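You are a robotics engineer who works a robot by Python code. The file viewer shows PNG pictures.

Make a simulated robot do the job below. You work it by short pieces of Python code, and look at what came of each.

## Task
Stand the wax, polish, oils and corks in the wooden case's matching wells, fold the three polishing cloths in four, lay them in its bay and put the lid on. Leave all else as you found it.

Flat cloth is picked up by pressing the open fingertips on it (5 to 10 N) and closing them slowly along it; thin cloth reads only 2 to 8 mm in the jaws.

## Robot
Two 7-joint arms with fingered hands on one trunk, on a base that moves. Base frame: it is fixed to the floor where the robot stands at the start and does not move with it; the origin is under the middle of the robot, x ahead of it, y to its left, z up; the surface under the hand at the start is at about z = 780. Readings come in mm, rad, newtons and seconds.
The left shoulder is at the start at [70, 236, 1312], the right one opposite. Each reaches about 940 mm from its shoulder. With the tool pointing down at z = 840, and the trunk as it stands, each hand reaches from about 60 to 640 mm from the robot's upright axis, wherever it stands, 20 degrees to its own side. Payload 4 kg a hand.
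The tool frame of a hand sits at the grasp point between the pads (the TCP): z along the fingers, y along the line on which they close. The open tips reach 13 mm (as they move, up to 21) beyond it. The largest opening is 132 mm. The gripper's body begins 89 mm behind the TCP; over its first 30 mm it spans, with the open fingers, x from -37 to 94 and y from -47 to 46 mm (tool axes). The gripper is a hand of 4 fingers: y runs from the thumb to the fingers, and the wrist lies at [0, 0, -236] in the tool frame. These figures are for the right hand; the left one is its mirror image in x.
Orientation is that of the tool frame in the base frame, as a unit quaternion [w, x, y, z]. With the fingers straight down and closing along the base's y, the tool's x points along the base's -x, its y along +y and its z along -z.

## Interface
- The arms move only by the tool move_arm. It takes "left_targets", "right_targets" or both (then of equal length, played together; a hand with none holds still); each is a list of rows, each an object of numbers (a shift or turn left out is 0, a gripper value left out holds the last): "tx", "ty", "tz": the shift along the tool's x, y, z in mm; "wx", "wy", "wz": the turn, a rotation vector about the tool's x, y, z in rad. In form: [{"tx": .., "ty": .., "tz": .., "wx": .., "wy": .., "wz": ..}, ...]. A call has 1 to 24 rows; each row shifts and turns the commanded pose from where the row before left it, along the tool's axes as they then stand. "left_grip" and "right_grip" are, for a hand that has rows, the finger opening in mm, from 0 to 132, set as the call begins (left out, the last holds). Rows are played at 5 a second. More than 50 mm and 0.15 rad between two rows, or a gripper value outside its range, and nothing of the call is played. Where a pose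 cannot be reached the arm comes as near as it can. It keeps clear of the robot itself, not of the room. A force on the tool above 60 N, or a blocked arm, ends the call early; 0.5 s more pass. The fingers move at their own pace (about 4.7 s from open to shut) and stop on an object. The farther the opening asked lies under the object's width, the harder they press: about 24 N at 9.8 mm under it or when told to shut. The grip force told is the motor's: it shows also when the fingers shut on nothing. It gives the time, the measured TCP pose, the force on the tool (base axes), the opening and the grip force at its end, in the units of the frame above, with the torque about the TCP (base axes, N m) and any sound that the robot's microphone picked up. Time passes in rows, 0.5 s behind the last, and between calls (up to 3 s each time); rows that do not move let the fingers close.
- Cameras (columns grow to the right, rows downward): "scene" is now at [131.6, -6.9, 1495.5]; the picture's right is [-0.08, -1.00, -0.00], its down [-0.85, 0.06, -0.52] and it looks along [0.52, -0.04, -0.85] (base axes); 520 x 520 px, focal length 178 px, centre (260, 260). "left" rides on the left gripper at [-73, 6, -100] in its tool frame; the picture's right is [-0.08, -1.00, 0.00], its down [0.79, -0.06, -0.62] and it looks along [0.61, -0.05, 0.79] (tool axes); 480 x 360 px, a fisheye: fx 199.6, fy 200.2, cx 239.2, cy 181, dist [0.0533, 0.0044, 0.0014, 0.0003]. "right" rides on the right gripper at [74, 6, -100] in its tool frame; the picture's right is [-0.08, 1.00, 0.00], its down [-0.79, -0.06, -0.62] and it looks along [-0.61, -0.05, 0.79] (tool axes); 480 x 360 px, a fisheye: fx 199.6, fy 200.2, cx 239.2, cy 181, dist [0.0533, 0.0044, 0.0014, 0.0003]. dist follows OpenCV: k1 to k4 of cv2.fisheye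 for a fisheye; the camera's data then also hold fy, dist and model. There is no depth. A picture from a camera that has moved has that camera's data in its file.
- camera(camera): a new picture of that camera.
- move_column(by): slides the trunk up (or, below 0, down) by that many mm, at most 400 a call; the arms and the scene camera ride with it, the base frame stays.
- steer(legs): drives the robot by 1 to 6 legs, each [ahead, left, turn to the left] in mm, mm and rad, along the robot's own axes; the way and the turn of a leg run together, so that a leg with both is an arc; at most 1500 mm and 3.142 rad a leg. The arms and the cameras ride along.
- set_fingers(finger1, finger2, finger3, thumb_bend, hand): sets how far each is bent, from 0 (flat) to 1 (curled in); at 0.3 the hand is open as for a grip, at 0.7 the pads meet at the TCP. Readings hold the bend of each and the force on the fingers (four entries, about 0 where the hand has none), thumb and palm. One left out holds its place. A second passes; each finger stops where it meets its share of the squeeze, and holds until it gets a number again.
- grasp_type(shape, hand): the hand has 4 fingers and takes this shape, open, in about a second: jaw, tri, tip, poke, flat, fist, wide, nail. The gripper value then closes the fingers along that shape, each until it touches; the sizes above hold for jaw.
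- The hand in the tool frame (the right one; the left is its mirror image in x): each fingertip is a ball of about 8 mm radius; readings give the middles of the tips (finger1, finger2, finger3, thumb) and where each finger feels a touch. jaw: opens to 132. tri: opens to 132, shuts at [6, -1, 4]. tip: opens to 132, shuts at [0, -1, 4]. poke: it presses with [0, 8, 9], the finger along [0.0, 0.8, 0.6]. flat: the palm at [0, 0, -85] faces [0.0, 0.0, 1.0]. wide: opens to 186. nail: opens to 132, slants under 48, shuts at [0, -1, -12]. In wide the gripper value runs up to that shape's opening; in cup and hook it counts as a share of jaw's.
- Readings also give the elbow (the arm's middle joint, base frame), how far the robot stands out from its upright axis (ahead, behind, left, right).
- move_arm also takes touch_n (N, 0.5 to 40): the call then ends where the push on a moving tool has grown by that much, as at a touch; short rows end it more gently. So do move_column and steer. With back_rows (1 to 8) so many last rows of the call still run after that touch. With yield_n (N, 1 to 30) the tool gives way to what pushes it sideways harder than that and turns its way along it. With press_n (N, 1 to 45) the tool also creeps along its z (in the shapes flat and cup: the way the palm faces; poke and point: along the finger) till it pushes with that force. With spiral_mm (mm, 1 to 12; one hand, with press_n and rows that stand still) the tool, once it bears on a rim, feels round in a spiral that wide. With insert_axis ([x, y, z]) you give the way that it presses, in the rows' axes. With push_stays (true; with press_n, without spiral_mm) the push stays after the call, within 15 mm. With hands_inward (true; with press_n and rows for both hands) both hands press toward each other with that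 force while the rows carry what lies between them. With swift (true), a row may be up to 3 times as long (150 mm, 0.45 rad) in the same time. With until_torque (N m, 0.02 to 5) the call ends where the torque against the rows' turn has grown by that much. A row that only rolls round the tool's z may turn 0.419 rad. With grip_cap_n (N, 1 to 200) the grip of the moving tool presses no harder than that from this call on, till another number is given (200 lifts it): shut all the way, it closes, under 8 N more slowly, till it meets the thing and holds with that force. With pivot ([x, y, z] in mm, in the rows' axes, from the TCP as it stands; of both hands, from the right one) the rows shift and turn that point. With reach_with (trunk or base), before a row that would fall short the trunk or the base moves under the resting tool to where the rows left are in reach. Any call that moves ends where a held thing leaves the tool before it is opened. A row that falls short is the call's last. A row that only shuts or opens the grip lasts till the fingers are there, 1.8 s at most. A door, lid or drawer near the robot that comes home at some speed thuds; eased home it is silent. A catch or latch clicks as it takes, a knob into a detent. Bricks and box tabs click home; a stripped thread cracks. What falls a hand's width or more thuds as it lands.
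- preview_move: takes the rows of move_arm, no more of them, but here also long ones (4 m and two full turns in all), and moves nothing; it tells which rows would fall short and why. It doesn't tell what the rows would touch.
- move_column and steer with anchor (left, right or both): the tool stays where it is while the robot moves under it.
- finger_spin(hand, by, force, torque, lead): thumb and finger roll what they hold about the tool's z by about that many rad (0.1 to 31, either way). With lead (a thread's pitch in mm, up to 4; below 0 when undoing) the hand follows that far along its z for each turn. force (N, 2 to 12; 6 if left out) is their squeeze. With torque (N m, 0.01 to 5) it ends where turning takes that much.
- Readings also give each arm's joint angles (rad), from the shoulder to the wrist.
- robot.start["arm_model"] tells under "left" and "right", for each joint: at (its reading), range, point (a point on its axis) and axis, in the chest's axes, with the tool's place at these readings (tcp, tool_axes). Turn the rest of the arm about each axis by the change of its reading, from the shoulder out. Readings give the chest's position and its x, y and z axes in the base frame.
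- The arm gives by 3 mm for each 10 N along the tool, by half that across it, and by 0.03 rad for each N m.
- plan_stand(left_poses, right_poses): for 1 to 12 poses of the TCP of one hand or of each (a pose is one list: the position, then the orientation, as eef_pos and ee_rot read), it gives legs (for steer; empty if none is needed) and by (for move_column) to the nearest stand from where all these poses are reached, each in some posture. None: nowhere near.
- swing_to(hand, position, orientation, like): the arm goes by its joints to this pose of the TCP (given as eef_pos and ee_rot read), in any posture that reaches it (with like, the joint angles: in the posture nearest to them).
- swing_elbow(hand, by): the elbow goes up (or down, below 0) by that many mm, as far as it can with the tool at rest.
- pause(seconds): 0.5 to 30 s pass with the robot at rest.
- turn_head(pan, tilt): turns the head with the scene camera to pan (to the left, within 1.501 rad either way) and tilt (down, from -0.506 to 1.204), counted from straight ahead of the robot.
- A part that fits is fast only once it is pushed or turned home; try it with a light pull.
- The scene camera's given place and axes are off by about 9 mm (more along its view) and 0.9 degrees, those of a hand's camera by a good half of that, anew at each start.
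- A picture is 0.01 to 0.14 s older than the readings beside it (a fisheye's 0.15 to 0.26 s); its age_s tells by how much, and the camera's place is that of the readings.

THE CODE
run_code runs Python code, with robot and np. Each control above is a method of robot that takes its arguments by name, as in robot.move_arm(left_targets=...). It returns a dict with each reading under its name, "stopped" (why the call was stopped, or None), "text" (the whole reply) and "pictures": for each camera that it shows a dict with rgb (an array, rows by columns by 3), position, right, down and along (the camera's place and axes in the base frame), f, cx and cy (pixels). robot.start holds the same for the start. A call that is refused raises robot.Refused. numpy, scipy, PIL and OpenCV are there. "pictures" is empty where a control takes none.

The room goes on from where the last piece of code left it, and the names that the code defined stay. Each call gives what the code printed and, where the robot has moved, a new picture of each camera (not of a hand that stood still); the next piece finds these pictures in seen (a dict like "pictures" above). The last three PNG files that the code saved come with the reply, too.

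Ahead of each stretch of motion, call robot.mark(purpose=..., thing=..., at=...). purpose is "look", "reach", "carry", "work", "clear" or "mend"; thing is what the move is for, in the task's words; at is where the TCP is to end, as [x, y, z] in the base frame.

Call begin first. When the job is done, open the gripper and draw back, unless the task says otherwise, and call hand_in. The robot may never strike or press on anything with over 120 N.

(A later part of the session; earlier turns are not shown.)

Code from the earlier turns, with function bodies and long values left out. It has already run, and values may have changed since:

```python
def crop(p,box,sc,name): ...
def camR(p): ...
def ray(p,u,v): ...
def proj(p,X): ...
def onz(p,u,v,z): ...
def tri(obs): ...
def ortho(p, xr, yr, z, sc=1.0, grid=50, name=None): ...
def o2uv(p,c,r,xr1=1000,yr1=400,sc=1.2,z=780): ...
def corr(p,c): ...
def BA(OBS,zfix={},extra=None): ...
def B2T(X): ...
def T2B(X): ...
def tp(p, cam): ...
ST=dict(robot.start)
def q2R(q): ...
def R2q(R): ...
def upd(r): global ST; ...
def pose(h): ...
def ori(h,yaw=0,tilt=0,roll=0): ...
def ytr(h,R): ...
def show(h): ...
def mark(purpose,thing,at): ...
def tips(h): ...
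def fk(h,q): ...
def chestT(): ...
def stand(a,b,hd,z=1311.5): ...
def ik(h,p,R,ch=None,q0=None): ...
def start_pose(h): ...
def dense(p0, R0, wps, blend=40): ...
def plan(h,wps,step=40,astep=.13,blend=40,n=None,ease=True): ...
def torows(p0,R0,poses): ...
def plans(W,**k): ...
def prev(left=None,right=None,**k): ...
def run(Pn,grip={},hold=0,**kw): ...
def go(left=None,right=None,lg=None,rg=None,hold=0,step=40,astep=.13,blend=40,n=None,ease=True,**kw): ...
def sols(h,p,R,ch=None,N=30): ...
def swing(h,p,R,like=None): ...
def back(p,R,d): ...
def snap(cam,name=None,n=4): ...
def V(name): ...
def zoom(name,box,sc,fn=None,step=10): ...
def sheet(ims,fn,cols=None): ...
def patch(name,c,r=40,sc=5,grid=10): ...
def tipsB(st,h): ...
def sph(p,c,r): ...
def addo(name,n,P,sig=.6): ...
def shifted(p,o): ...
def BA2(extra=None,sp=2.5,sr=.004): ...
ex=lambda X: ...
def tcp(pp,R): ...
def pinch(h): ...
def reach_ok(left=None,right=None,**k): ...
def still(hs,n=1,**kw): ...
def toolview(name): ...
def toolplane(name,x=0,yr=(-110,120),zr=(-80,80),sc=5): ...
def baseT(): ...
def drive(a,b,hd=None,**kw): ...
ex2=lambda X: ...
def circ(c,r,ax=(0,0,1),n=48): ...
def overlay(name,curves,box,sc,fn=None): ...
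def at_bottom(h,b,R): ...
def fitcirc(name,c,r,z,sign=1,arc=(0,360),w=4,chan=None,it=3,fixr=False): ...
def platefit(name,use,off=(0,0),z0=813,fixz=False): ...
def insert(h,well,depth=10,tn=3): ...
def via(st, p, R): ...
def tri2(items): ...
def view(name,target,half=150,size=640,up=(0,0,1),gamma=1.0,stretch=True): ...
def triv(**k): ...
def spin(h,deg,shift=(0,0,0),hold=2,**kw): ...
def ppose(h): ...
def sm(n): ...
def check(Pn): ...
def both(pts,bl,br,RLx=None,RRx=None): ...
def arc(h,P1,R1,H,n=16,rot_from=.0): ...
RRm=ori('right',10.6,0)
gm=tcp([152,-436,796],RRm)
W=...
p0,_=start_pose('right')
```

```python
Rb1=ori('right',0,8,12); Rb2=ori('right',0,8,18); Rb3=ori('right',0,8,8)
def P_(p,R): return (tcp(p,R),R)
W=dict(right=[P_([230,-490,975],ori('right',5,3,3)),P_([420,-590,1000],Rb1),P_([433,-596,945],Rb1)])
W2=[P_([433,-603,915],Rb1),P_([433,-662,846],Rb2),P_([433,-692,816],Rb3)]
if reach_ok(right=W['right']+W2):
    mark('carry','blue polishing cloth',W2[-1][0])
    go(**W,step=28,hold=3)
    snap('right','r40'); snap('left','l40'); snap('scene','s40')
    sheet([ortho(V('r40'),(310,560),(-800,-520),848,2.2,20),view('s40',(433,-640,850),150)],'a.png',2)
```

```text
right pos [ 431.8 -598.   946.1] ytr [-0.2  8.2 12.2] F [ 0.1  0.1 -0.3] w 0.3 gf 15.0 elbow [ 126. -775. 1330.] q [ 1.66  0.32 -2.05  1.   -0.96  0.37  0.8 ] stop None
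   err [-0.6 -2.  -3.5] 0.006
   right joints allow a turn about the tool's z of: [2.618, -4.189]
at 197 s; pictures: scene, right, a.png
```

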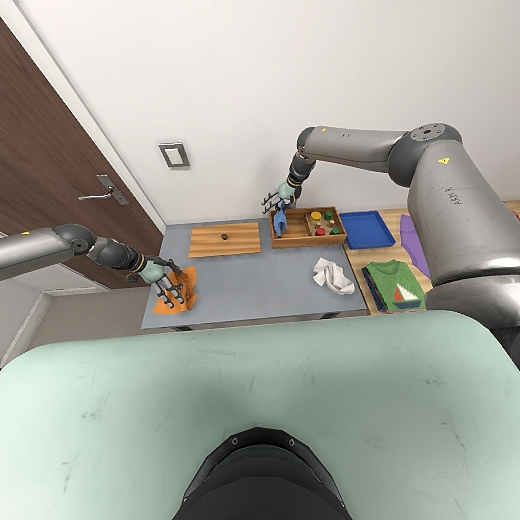

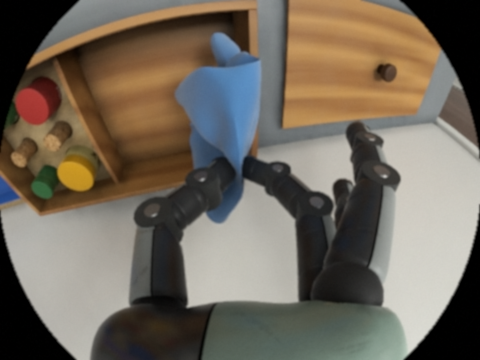

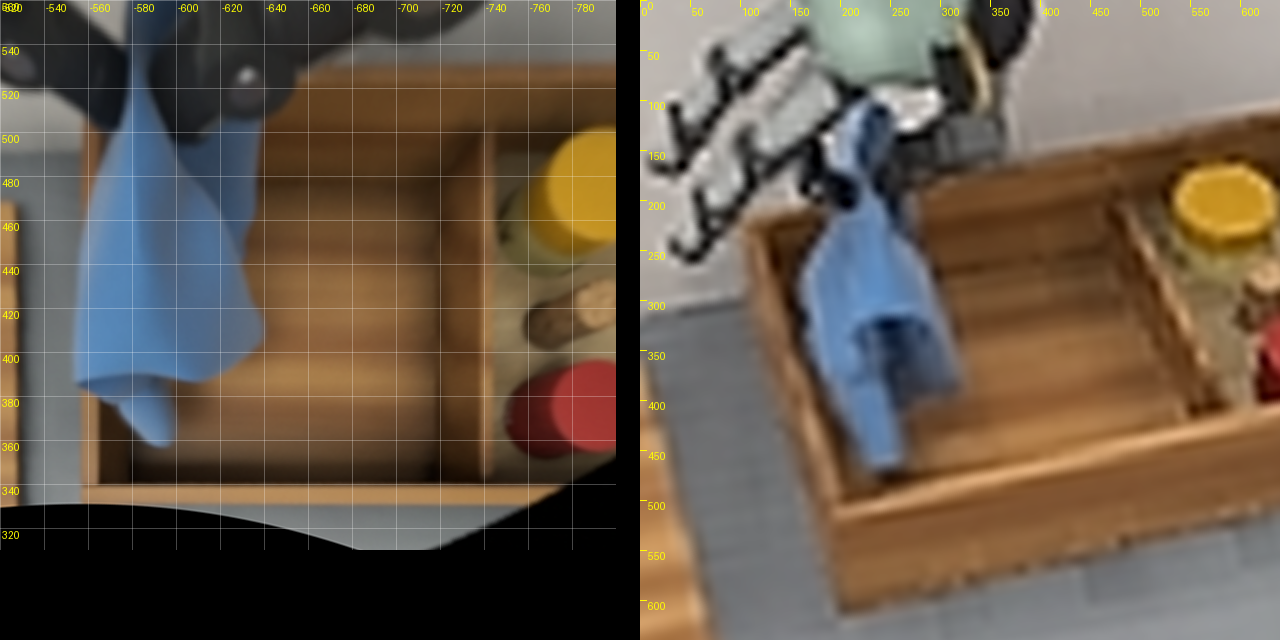

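```python
snap('scene','s40',10); snap('right','r40',6)
sheet([view('l40',(433,-600,880),110),view('r40',(433,-600,880),110),view('s40',(433,-600,870),100),view('l39',(152,-436,850),70)],'a.png',2)
```

```text
at 197 s; pictures: a.png
```

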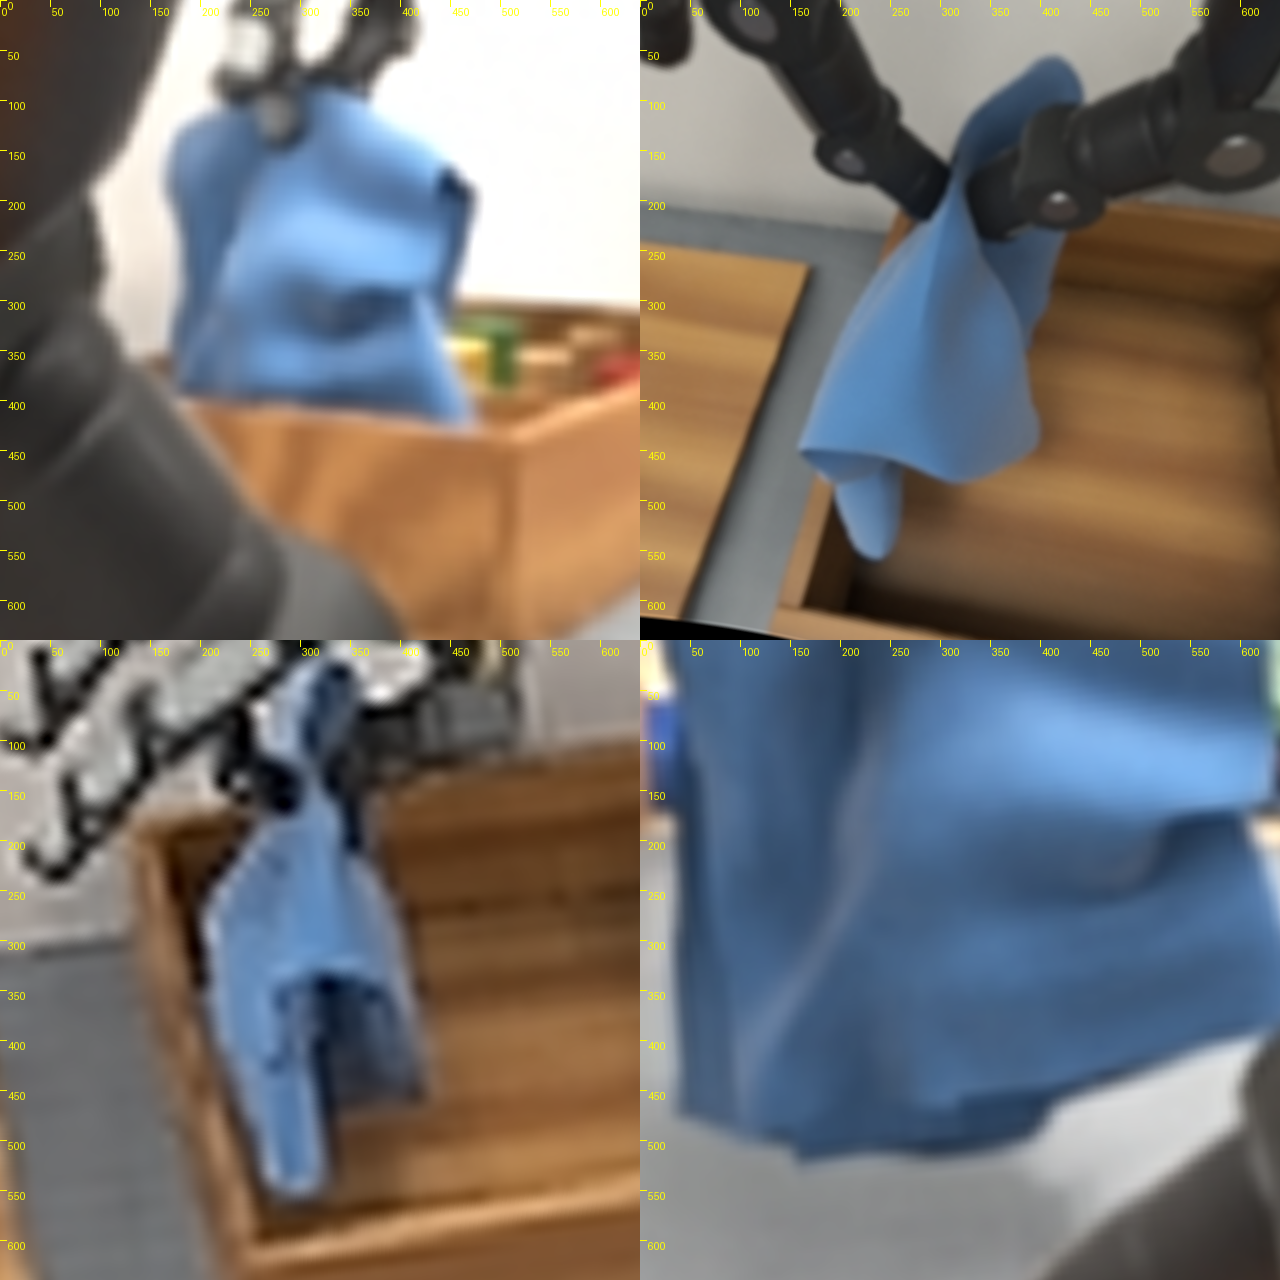

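```python
W=dict(right=[P_([424,-602,918],Rb1),P_([434,-664,848],Rb2),P_([436,-693,818],Rb3)])
r=go(**W,step=12,astep=.05,hold=1,blend=15,touch_n=6)
snap('right','r41'); snap('scene','s41')
print(ST['right_finger forces'])
sheet([ortho(V('r41'),(330,540),(-770,-540),797,2.8,20),view('s41',(433,-640,810),130)],'a.png',2)
```

```text
right pos [ 434.6 -692.3  822.3] ytr [-0.2  8.   8. ] F [-0.   0.2  0. ] w 0.2 gf 14.9 elbow [ 123. -771. 1251.] q [ 1.44  0.3  -2.16  0.71 -0.82  0.4   0.63] stop None
   err [-0.8  0.4 -0.3] 0.004
   right joints allow a turn about the tool's z of: [3.316, -3.84]
[0.0, 0.0, 0.0, 0.0, 0.0, 0.1]
at 204 s; pictures: scene, right, a.png
```

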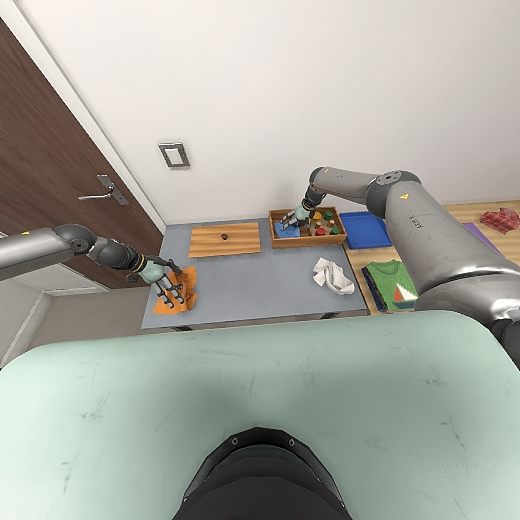

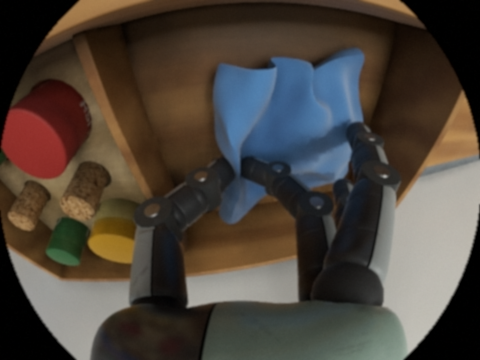

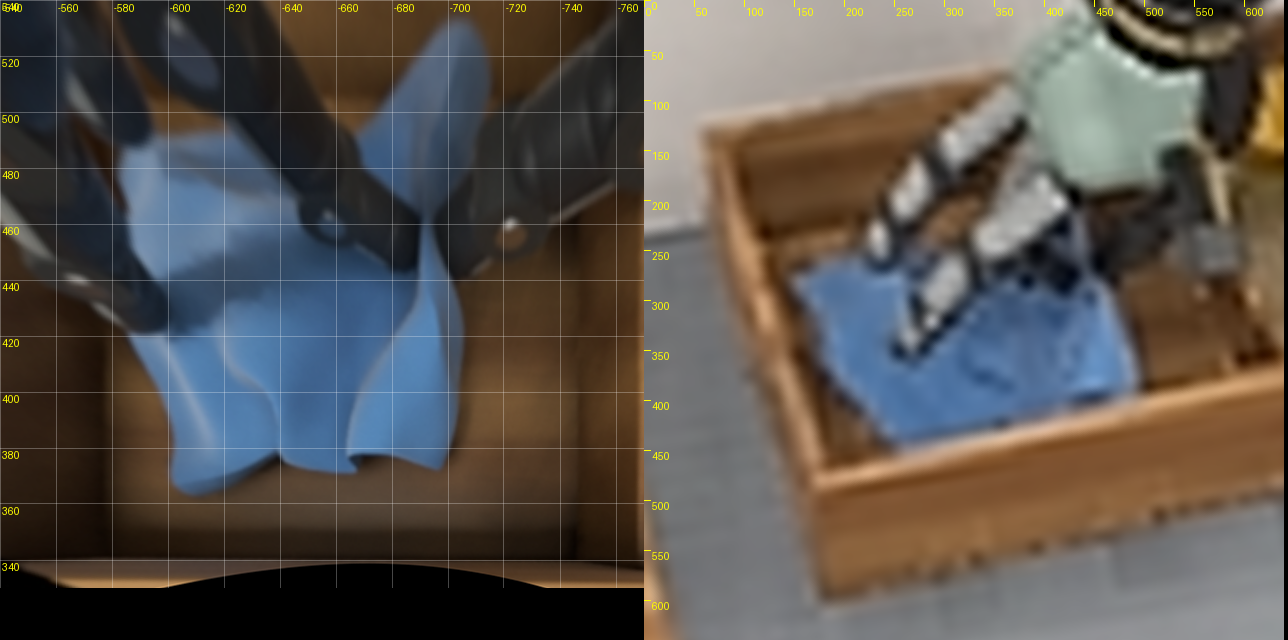

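```python
Rb4=ori('right',0,8,25)
mark('mend','blue polishing cloth',tcp([436,-693,818],Rb3))
W=dict(right=[P_([434,-668,850],Rb2),P_([433,-620,930],Rb1),P_([433,-570,1000],Rb1),P_([433,-495,985],Rb1),P_([433,-495,925],Rb2)])
W2=dict(right=[P_([433,-550,895],Rb4),P_([433,-600,872],Rb4)])
if reach_ok(right=W['right']+W2['right']):
    go(**W,step=30,blend=25)
    go(**W2,step=15,hold=1)
    snap('right','r42'); snap('scene','s42'); snap('left','l42')
    sheet([view('r42',(433,-560,850),110),view('s42',(433,-560,850),120),view('l42',(433,-550,850),110)],'a.png',2)
```

```text
right pos [ 431.4 -496.2  930.2] ytr [-0.2  7.7 18. ] F [ 0.1 -0.  -0.3] w 0.2 gf 15.0 elbow [ 135. -720. 1305.] q [ 1.58  0.16 -2.    0.88 -0.9   0.39  0.87] stop None
   err [-0.9 -0.8  0.7] 0.006
   right joints allow a turn about the tool's z of: [2.793, -4.363]
right pos [ 431.8 -601.3  876.8] ytr [-0.1  7.9 24.9] F [0.1 0.3 0.1] w 0.0 gf 14.9 elbow [ 119. -796. 1267.] q [ 1.47  0.38 -1.99  0.87 -0.77  0.49  0.67] stop None
   err [-0.6 -0.3  0.3] 0.004
   right joints allow a turn about the tool's z of: [3.142, -4.189]
at 210 s; pictures: scene, right, a.png
```

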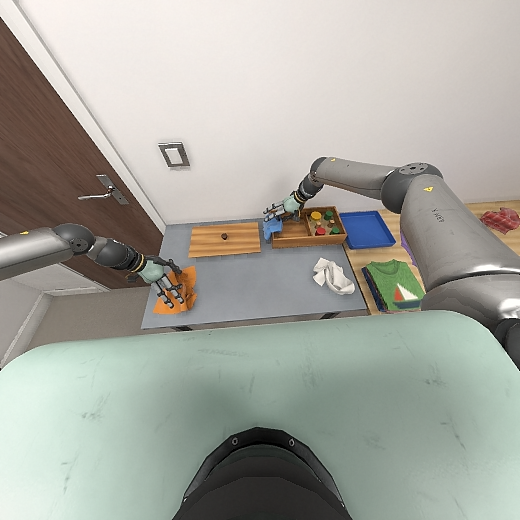

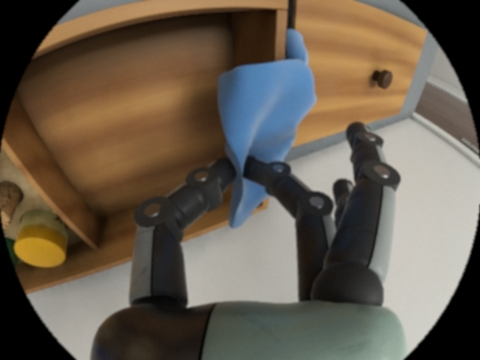

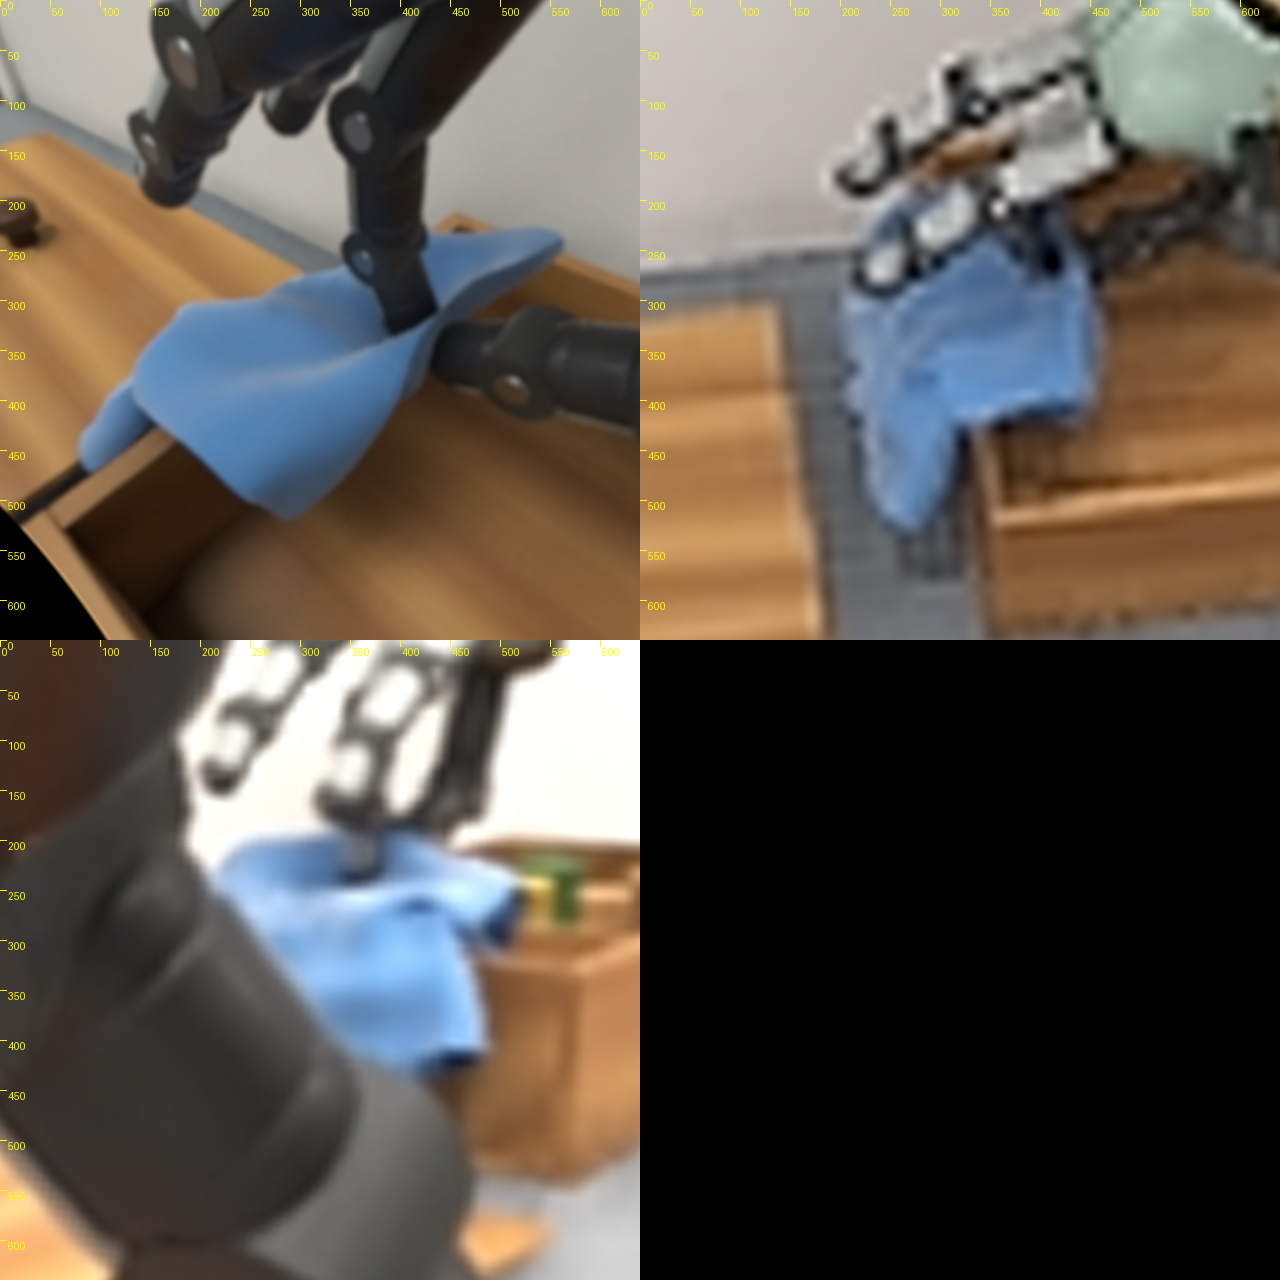

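```python
go(right=[P_([433,-655,858],Rb4)],step=12,hold=1)
snap('right','r43'); snap('scene','s43'); snap('left','l43')
sheet([view('r43',(420,-600,850),100),view('s43',(433,-600,850),110),view('l43',(433,-570,850),90)],'a.png',2)
```

```text
right pos [ 431.6 -654.8  863.1] ytr [-0.2  7.9 25. ] F [0.2 0.  0.1] w 0.0 gf 14.6 elbow [ 112. -812. 1259.] q [ 1.45  0.42 -2.02  0.81 -0.76  0.56  0.59] stop None
   err [-0.7  1.2  0.6] 0.003
   right joints allow a turn about the tool's z of: [3.142, -4.014]
at 213 s; pictures: scene, right, a.png
```

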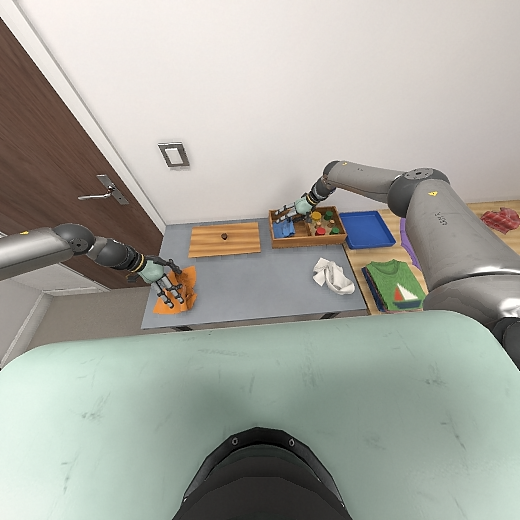

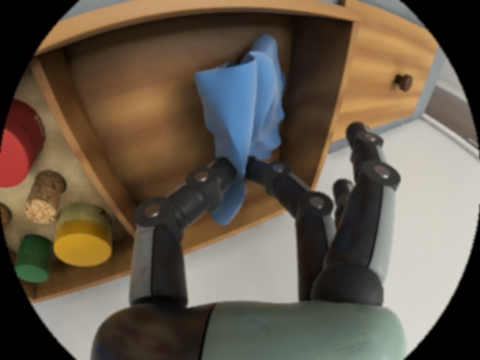

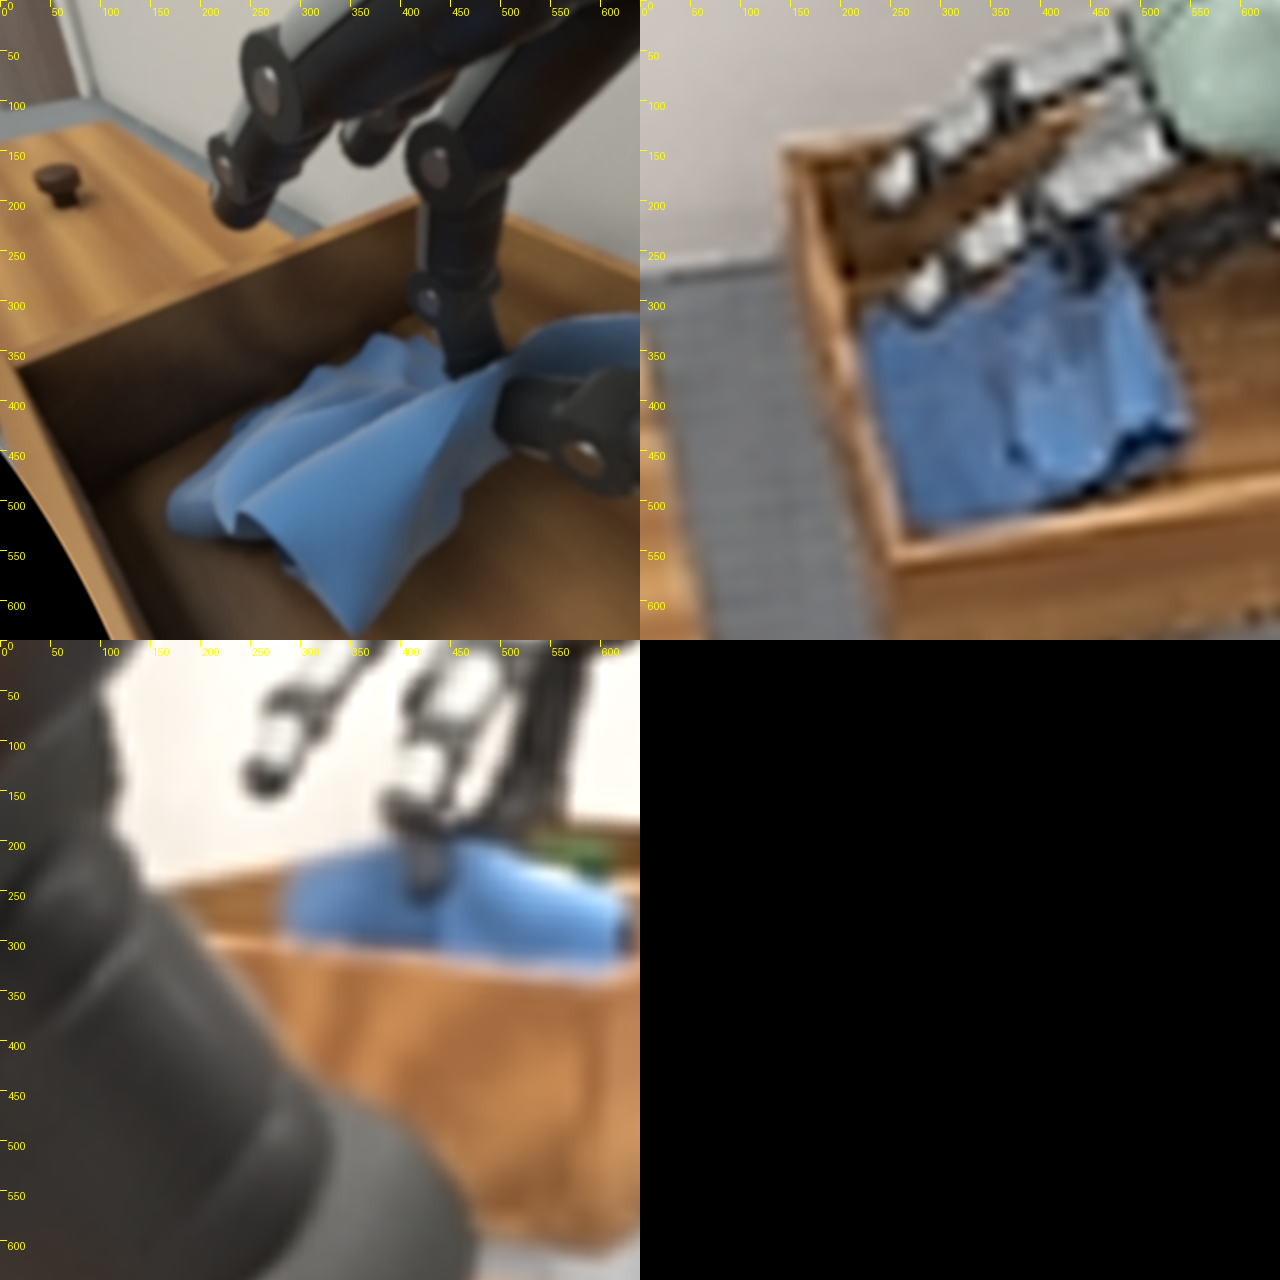

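```python
r=go(right=[P_([434,-706,836],Rb2),P_([434,-694,816],Rb3)],step=10,astep=.05,hold=1,blend=8,touch_n=6)
snap('right','r44'); snap('scene','s44')
sheet([ortho(V('r44'),(330,540),(-770,-540),797,2.8,20),view('s44',(433,-640,810),130)],'a.png',2)
```

```text
right pos [ 431.9 -692.5  821.4] ytr [-0.2  7.8  8.2] F [-0.2 -0.2  0.1] w 0.0 gf 15.0 elbow [ 123. -775. 1254.] q [ 1.45  0.31 -2.18  0.75 -0.8   0.41  0.66] stop None
   err [-1.5  1.1  0.8] 0.005
   right joints allow a turn about the tool's z of: [3.142, -4.014]
at 216 s; pictures: scene, right, a.png
```

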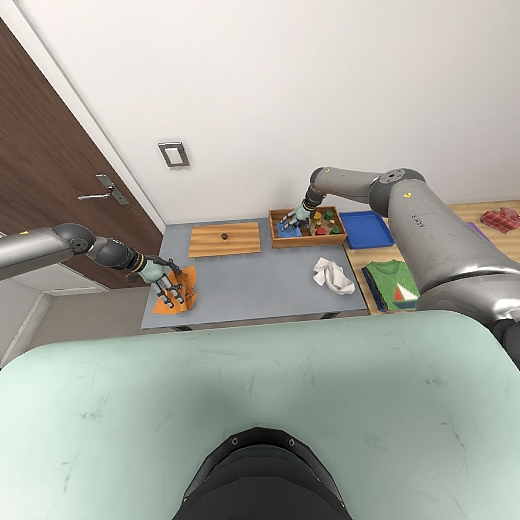

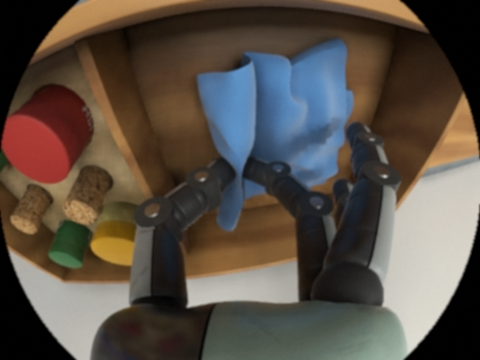

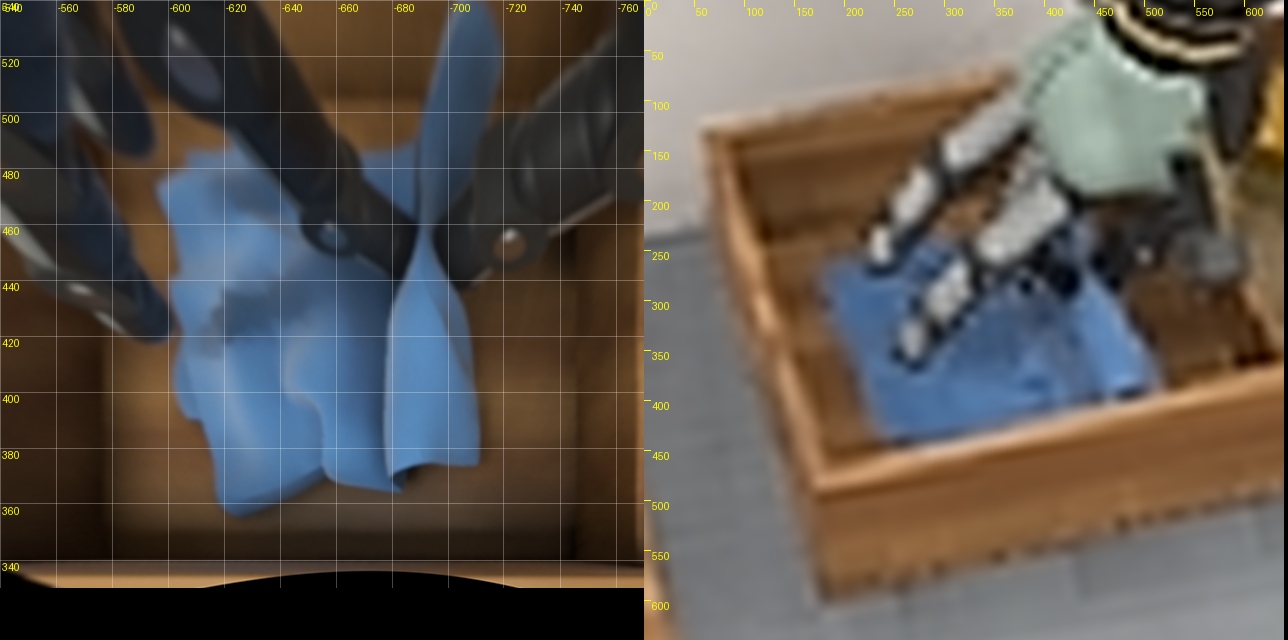

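```python
mark('clear','blue polishing cloth',[420,-670,920])
run({'right':[P_([434,-694,817],Rb3),P_([434,-696,819],Rb3),P_([434,-699,823],Rb3),P_([434,-702,828],Rb3)]},grip={'right':26})
go(right=[P_([432,-706,850],Rb3),P_([415,-670,915],ori('right',0,8,0))],step=25,hold=1)
snap('right','r45'); snap('scene','s45')
sheet([ortho(V('r45'),(330,540),(-770,-540),797,2.8,20),view('s45',(433,-640,810),130)],'a.png',2)
```

```text
right pos [ 432.4 -700.3  833.1] ytr [-0.2  7.8  8.2] F [ 0.3 -0.1 -0.1] w 27.7 gf 0.0 elbow [ 122. -784. 1262.] q [ 1.48  0.33 -2.18  0.78 -0.82  0.4   0.65] stop None
   err [-0.9  1.3  0.5] 0.005
   right joints allow a turn about the tool's z of: [3.142, -3.84]
right pos [ 413.3 -668.3  920.2] ytr [ 0.1  8.1 -0.2] F [ 0.1 -0.1 -0.2] w 27.8 gf 0.0 elbow [ 124. -787. 1334.] q [ 1.7   0.34 -2.17  1.1  -1.02  0.25  0.83] stop None
   err [-1.1  0.7  0.7] 0.004
   right joints allow a turn about the tool's z of: [2.618, -4.014]
at 219 s; pictures: scene, right, a.png
```

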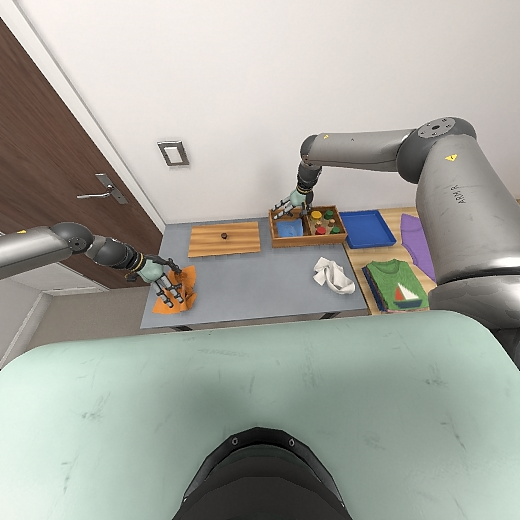

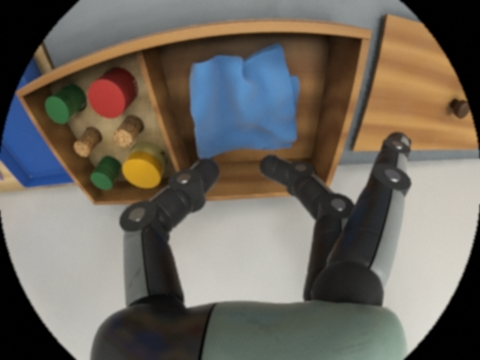

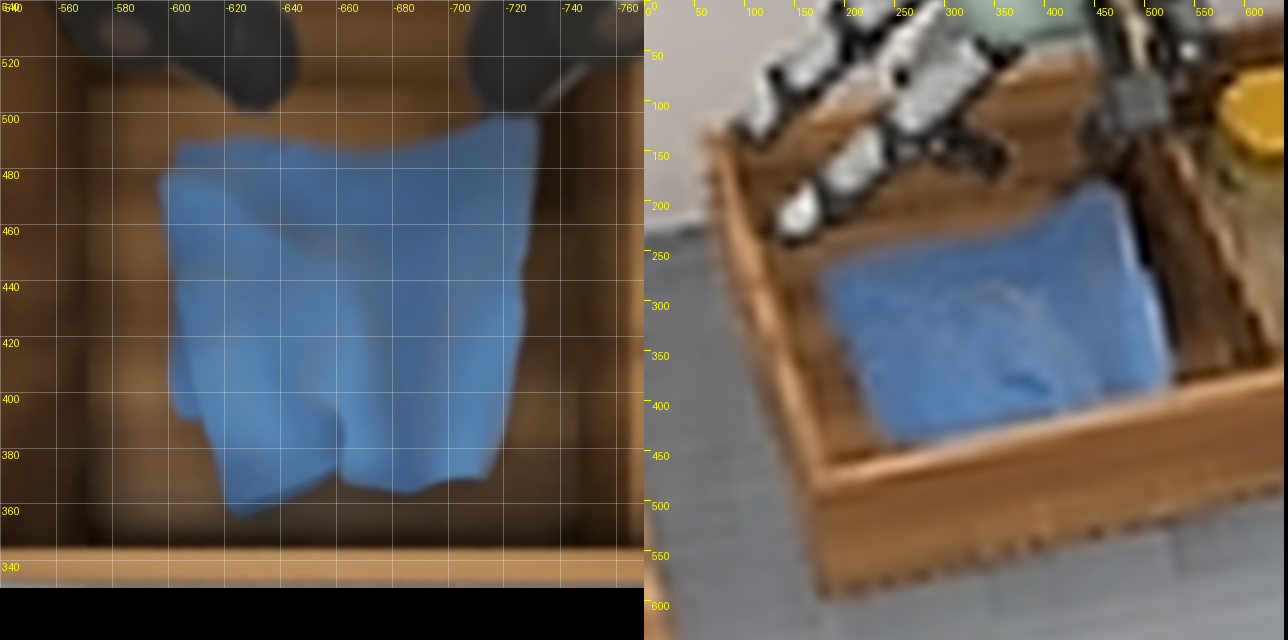

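```python
snap('left','l45')
sheet([ortho(V(n),(20,300),(-240,0),784,2.2,20) for n in ['l0','l14','r1','l45','l5','s14']],'a.png',3)
sheet([ortho(V(n),(40,290),(-910,-690),784,2.4,20) for n in ['r0','r18','s45','r10','l6','r32']],'b.png',3)
```

```text
at 219 s; pictures: a.png, b.png
```

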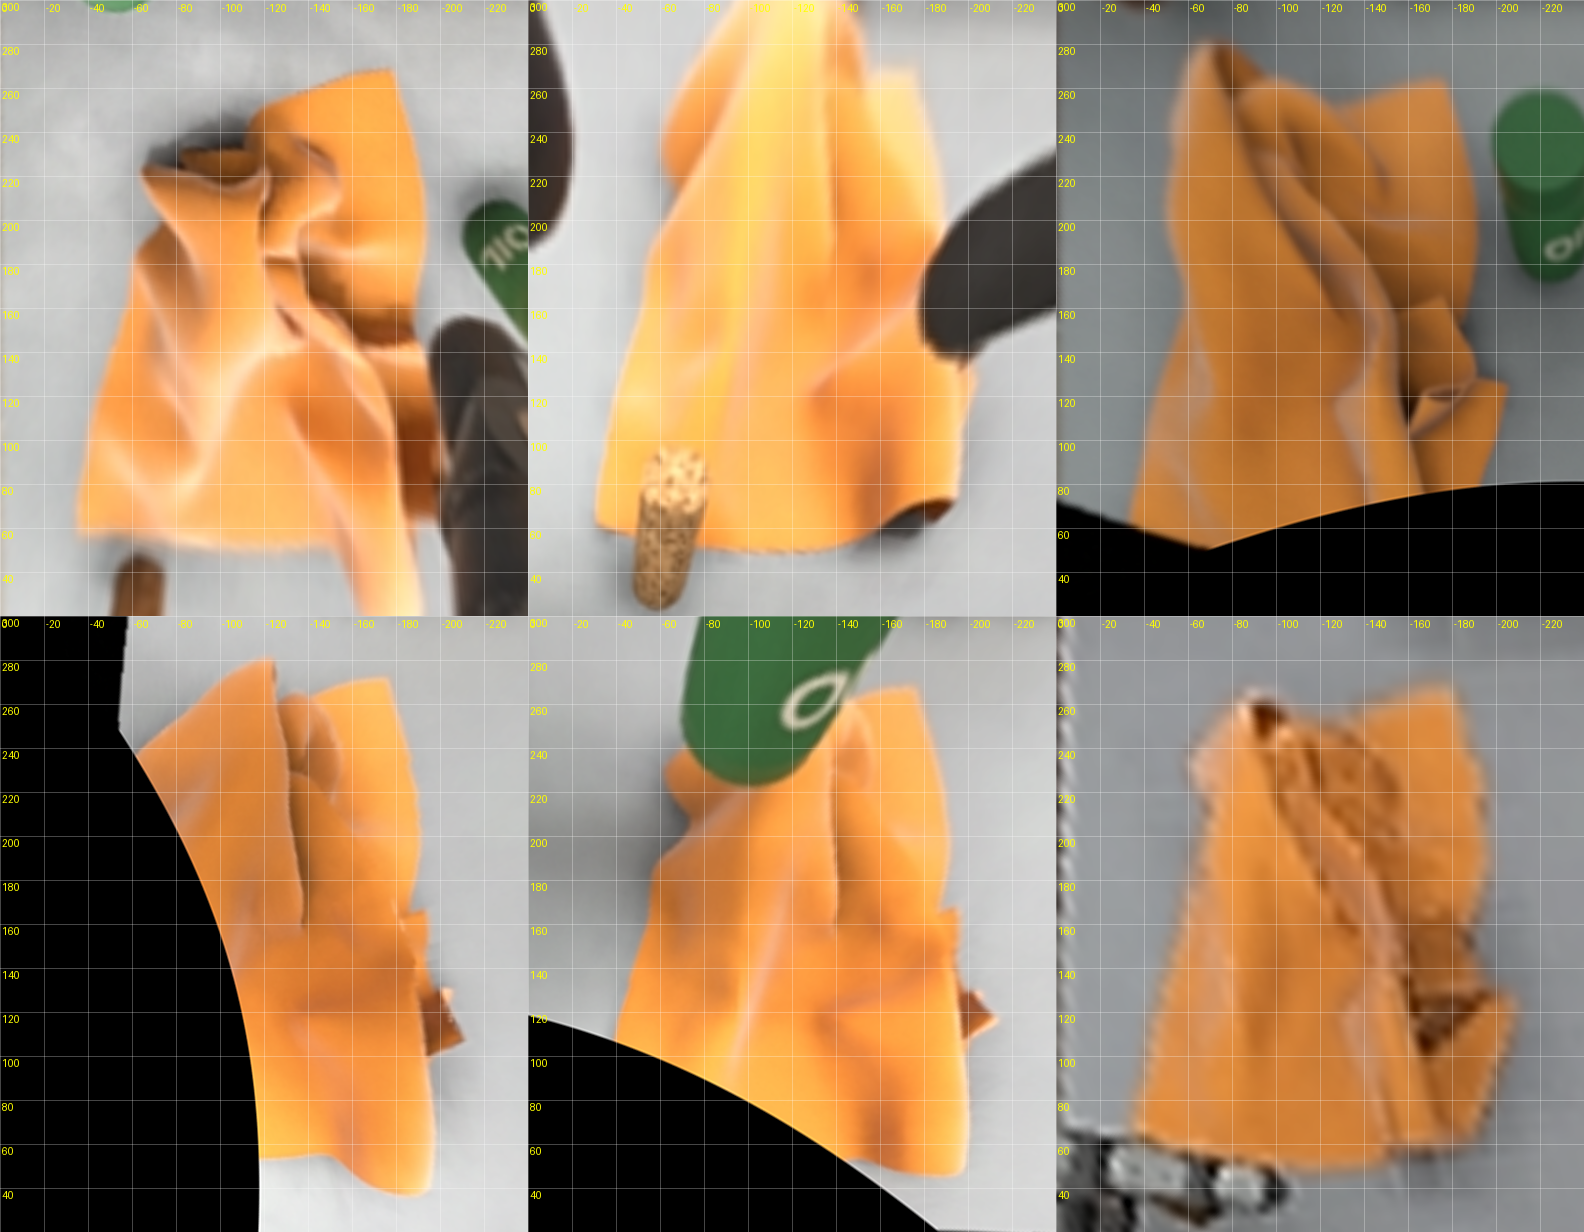

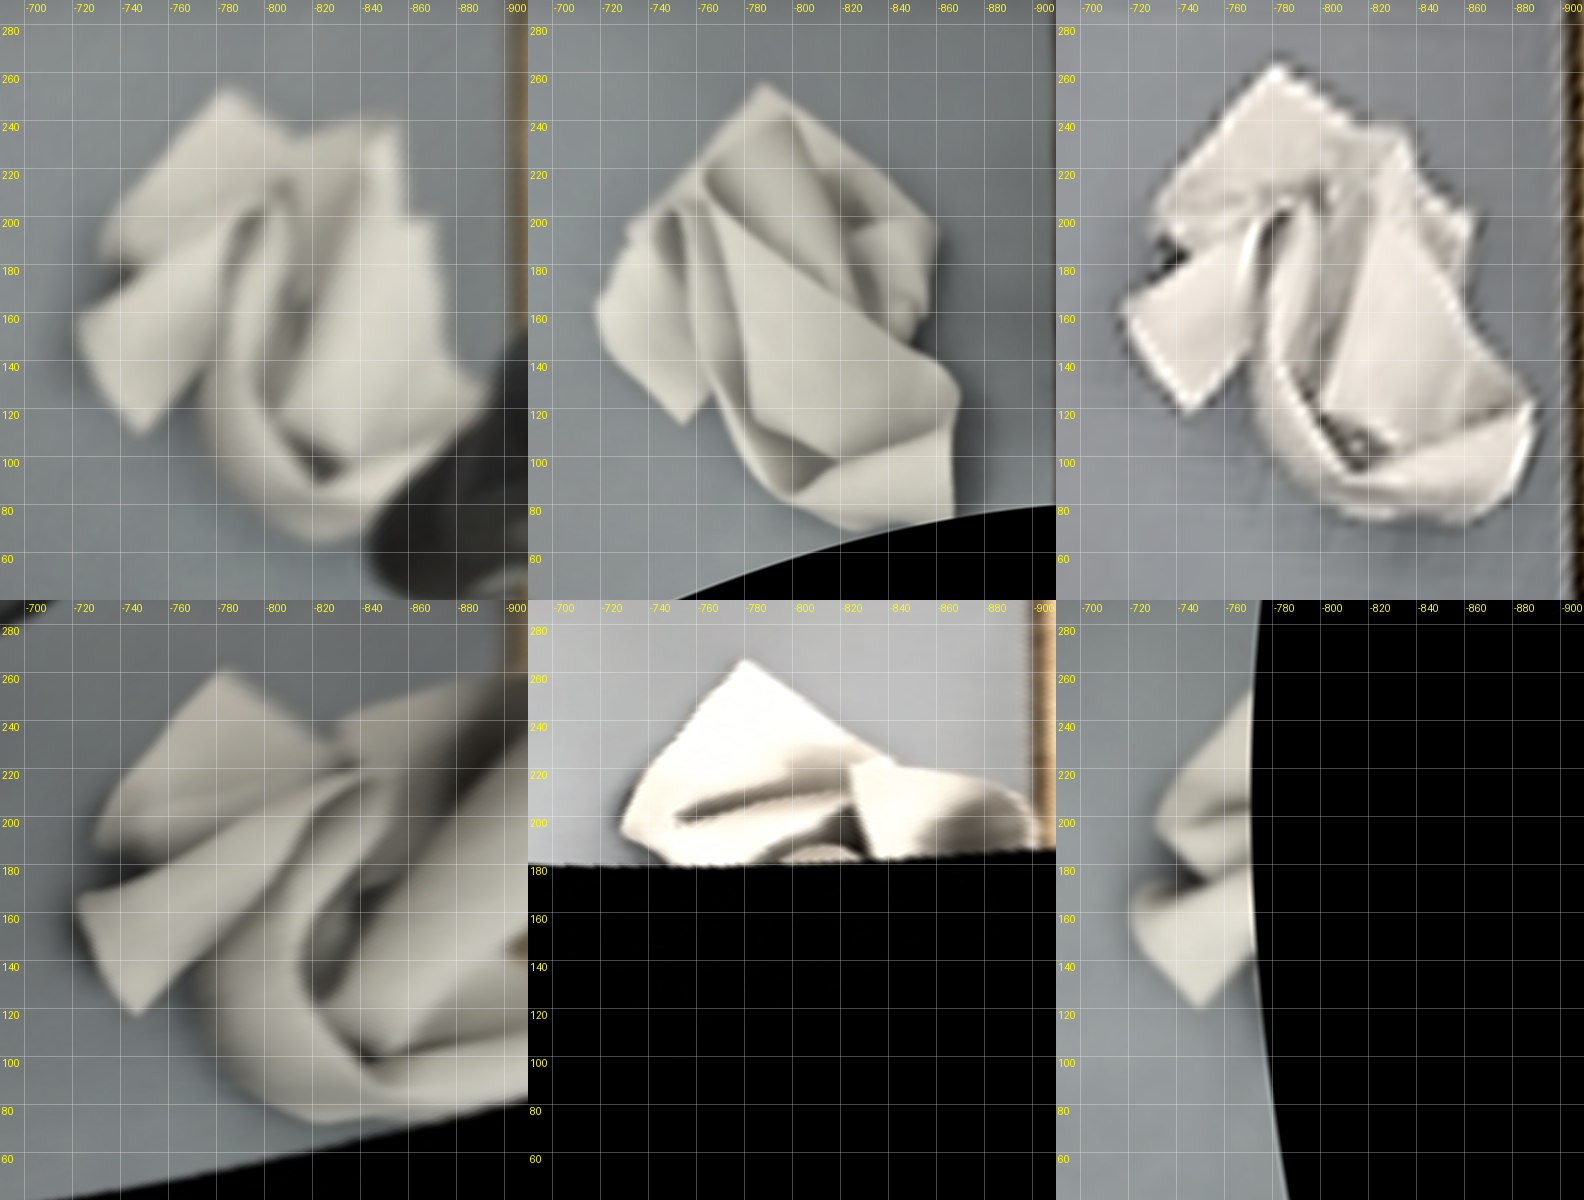

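```python
RLo=ori('left',-55,0); RRh=ori('right',70,45)
W=dict(left=[P_([110,-90,890],ori('left',-62,8)),P_([78,-55,835],RLo)],right=[P_([330,-650,950],ori('right',20,15)),P_([170,-560,930],RRh)])
if reach_ok(left=W['left']+[P_([78,-55,790],RLo)],right=W['right']):
    mark('reach','orange polishing cloth',[78,-55,795])
    go(**W,lg=18,rg=60,hold=2)
    snap('left','l46'); snap('scene','s46')
    sheet([ortho(V('l46'),(30,150),(-130,-10),783,5,10)],'a.png')
    print(tips('left'))
```

```text
left pos [ 75.9 -56.1 840.4] ytr [-54.9   0.1   0.1] F [-0.2 -0.  -0.9] w 17.5 gf 0.2 elbow [-110.  110. 1294.] q [ 1.63  1.35 -2.18  2.07 -1.06 -0.25 -0.31] stop None
   err [-1.3 -0.5  0.9] 0.004
right pos [ 167.2 -561.6  933.5] ytr [69.8 44.7  0.4] F [-0.2 -0.   0. ] w 59.6 gf 0.0 elbow [ -28. -990. 1290.] q [ 1.57  1.09 -2.14  2.18 -0.32 -0.08 -0.36] stop None
   err [-0.7  1.1  0.3] 0.007
   left joints allow a turn about the tool's z of: [2.618, -3.316] | right joints allow a turn about the tool's z of: [3.316, -2.618]
[[ -21.38   -96.673  852.811]
 [  62.289  -66.06   836.358]
 [   5.732 -134.33   853.272]
 [  90.801  -44.893  837.046]]
at 223 s; pictures: scene, right, left, a.png
```

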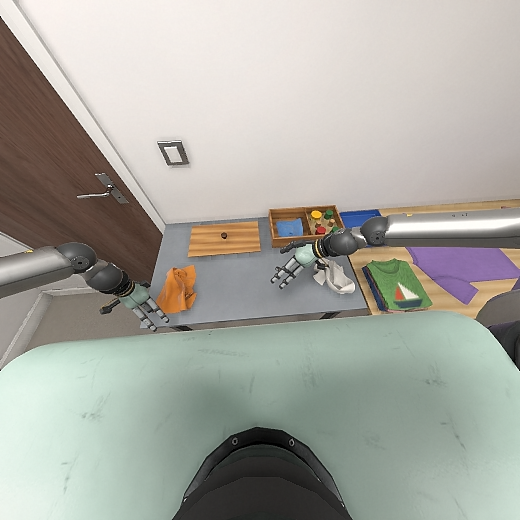

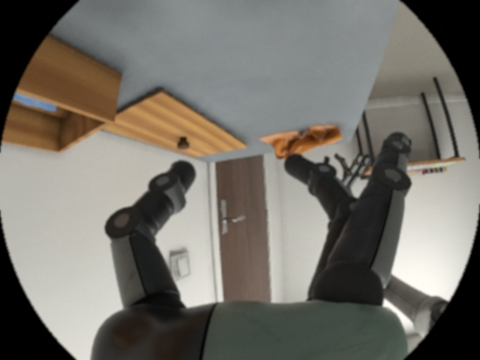

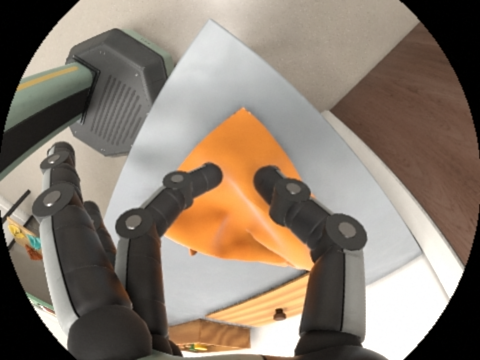

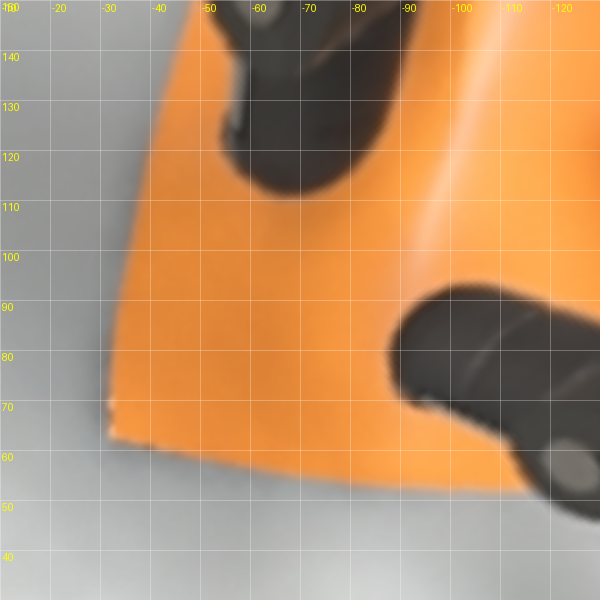

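```python
def flat_pinch(h,P,R,w,fn=7.5,z=793):
    go(**{h:[P_([P[0],P[1],z+20],R),P_([P[0],P[1],z],R)],('lg' if h=='left' else 'rg'):w},step=20)
    still([h],6,press_n=fn); print(tips(h)[[1,3]])
    r=still([h],5,grip={h:0},press_n=fn,grip_cap_n=15); print(r[h+'_fingertips'])
flat_pinch('left',[79.5,-55],RLo,22)
p0,_=pose('left'); mark('work','orange polishing cloth',[215,-370,1110])
go(left=[(p0+[5,-10,50],RLo)],step=16,hold=1);
```

```text
left pos [ 77.8 -56.2 798.4] ytr [-54.9   0.    0.3] F [-0.2  0.2 -0.5] w 20.9 gf 0.1 elbow [ -90.  102. 1281.] q [ 1.52  1.28 -2.2   1.98 -0.93 -0.27 -0.35] stop None
   err [-0.9 -0.6  0.9] 0.005
   left joints allow a turn about the tool's z of: [2.618, -3.316]
left pos [ 77.8 -56.6 795. ] ytr [-55.    0.1   0.3] F [-0.8  1.1  7.5] w 22.5 gf 0.1 elbow [ -89.  101. 1279.] q [ 1.51  1.27 -2.2   1.97 -0.92 -0.28 -0.35] stop None
   err [-0.9 -1.  -2.5] 0.006
   left joints allow a turn about the tool's z of: [2.618, -3.316]
[[ 62.862 -67.18  789.608]
 [ 93.178 -44.945 792.196]]
left pos [ 77.9 -57.3 795.7] ytr [-55.    0.1   0. ] F [-1.2 -0.7  9.6] w 0.0 gf 15.2 elbow [ -88.  101. 1279.] q [ 1.51  1.27 -2.2   1.97 -0.92 -0.27 -0.35] stop None
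   err [ 0.2 -0.7  0.7] 0.004
   left joints allow a turn about the tool's z of: [2.618, -3.316]
[[-23.3, 77.6, 3.8], [0.3, 3.9, 5.3], [22.6, 85.1, 0.9], [-0.5, -7.0, 3.8]]
left pos [ 82.6 -66.1 842.3] ytr [-54.9   0.1   0. ] F [-0.3 -0.2 -0.6] w 0.0 gf 2.4 elbow [-103.  106. 1288.] q [ 1.54  1.32 -2.07  2.06 -1.09 -0.25 -0.28] stop None
   err [-0.4  1.2 -3.4] 0.003
   left joints allow a turn about the tool's z of: [2.793, -3.316]
at 231 s; pictures: scene, left
```

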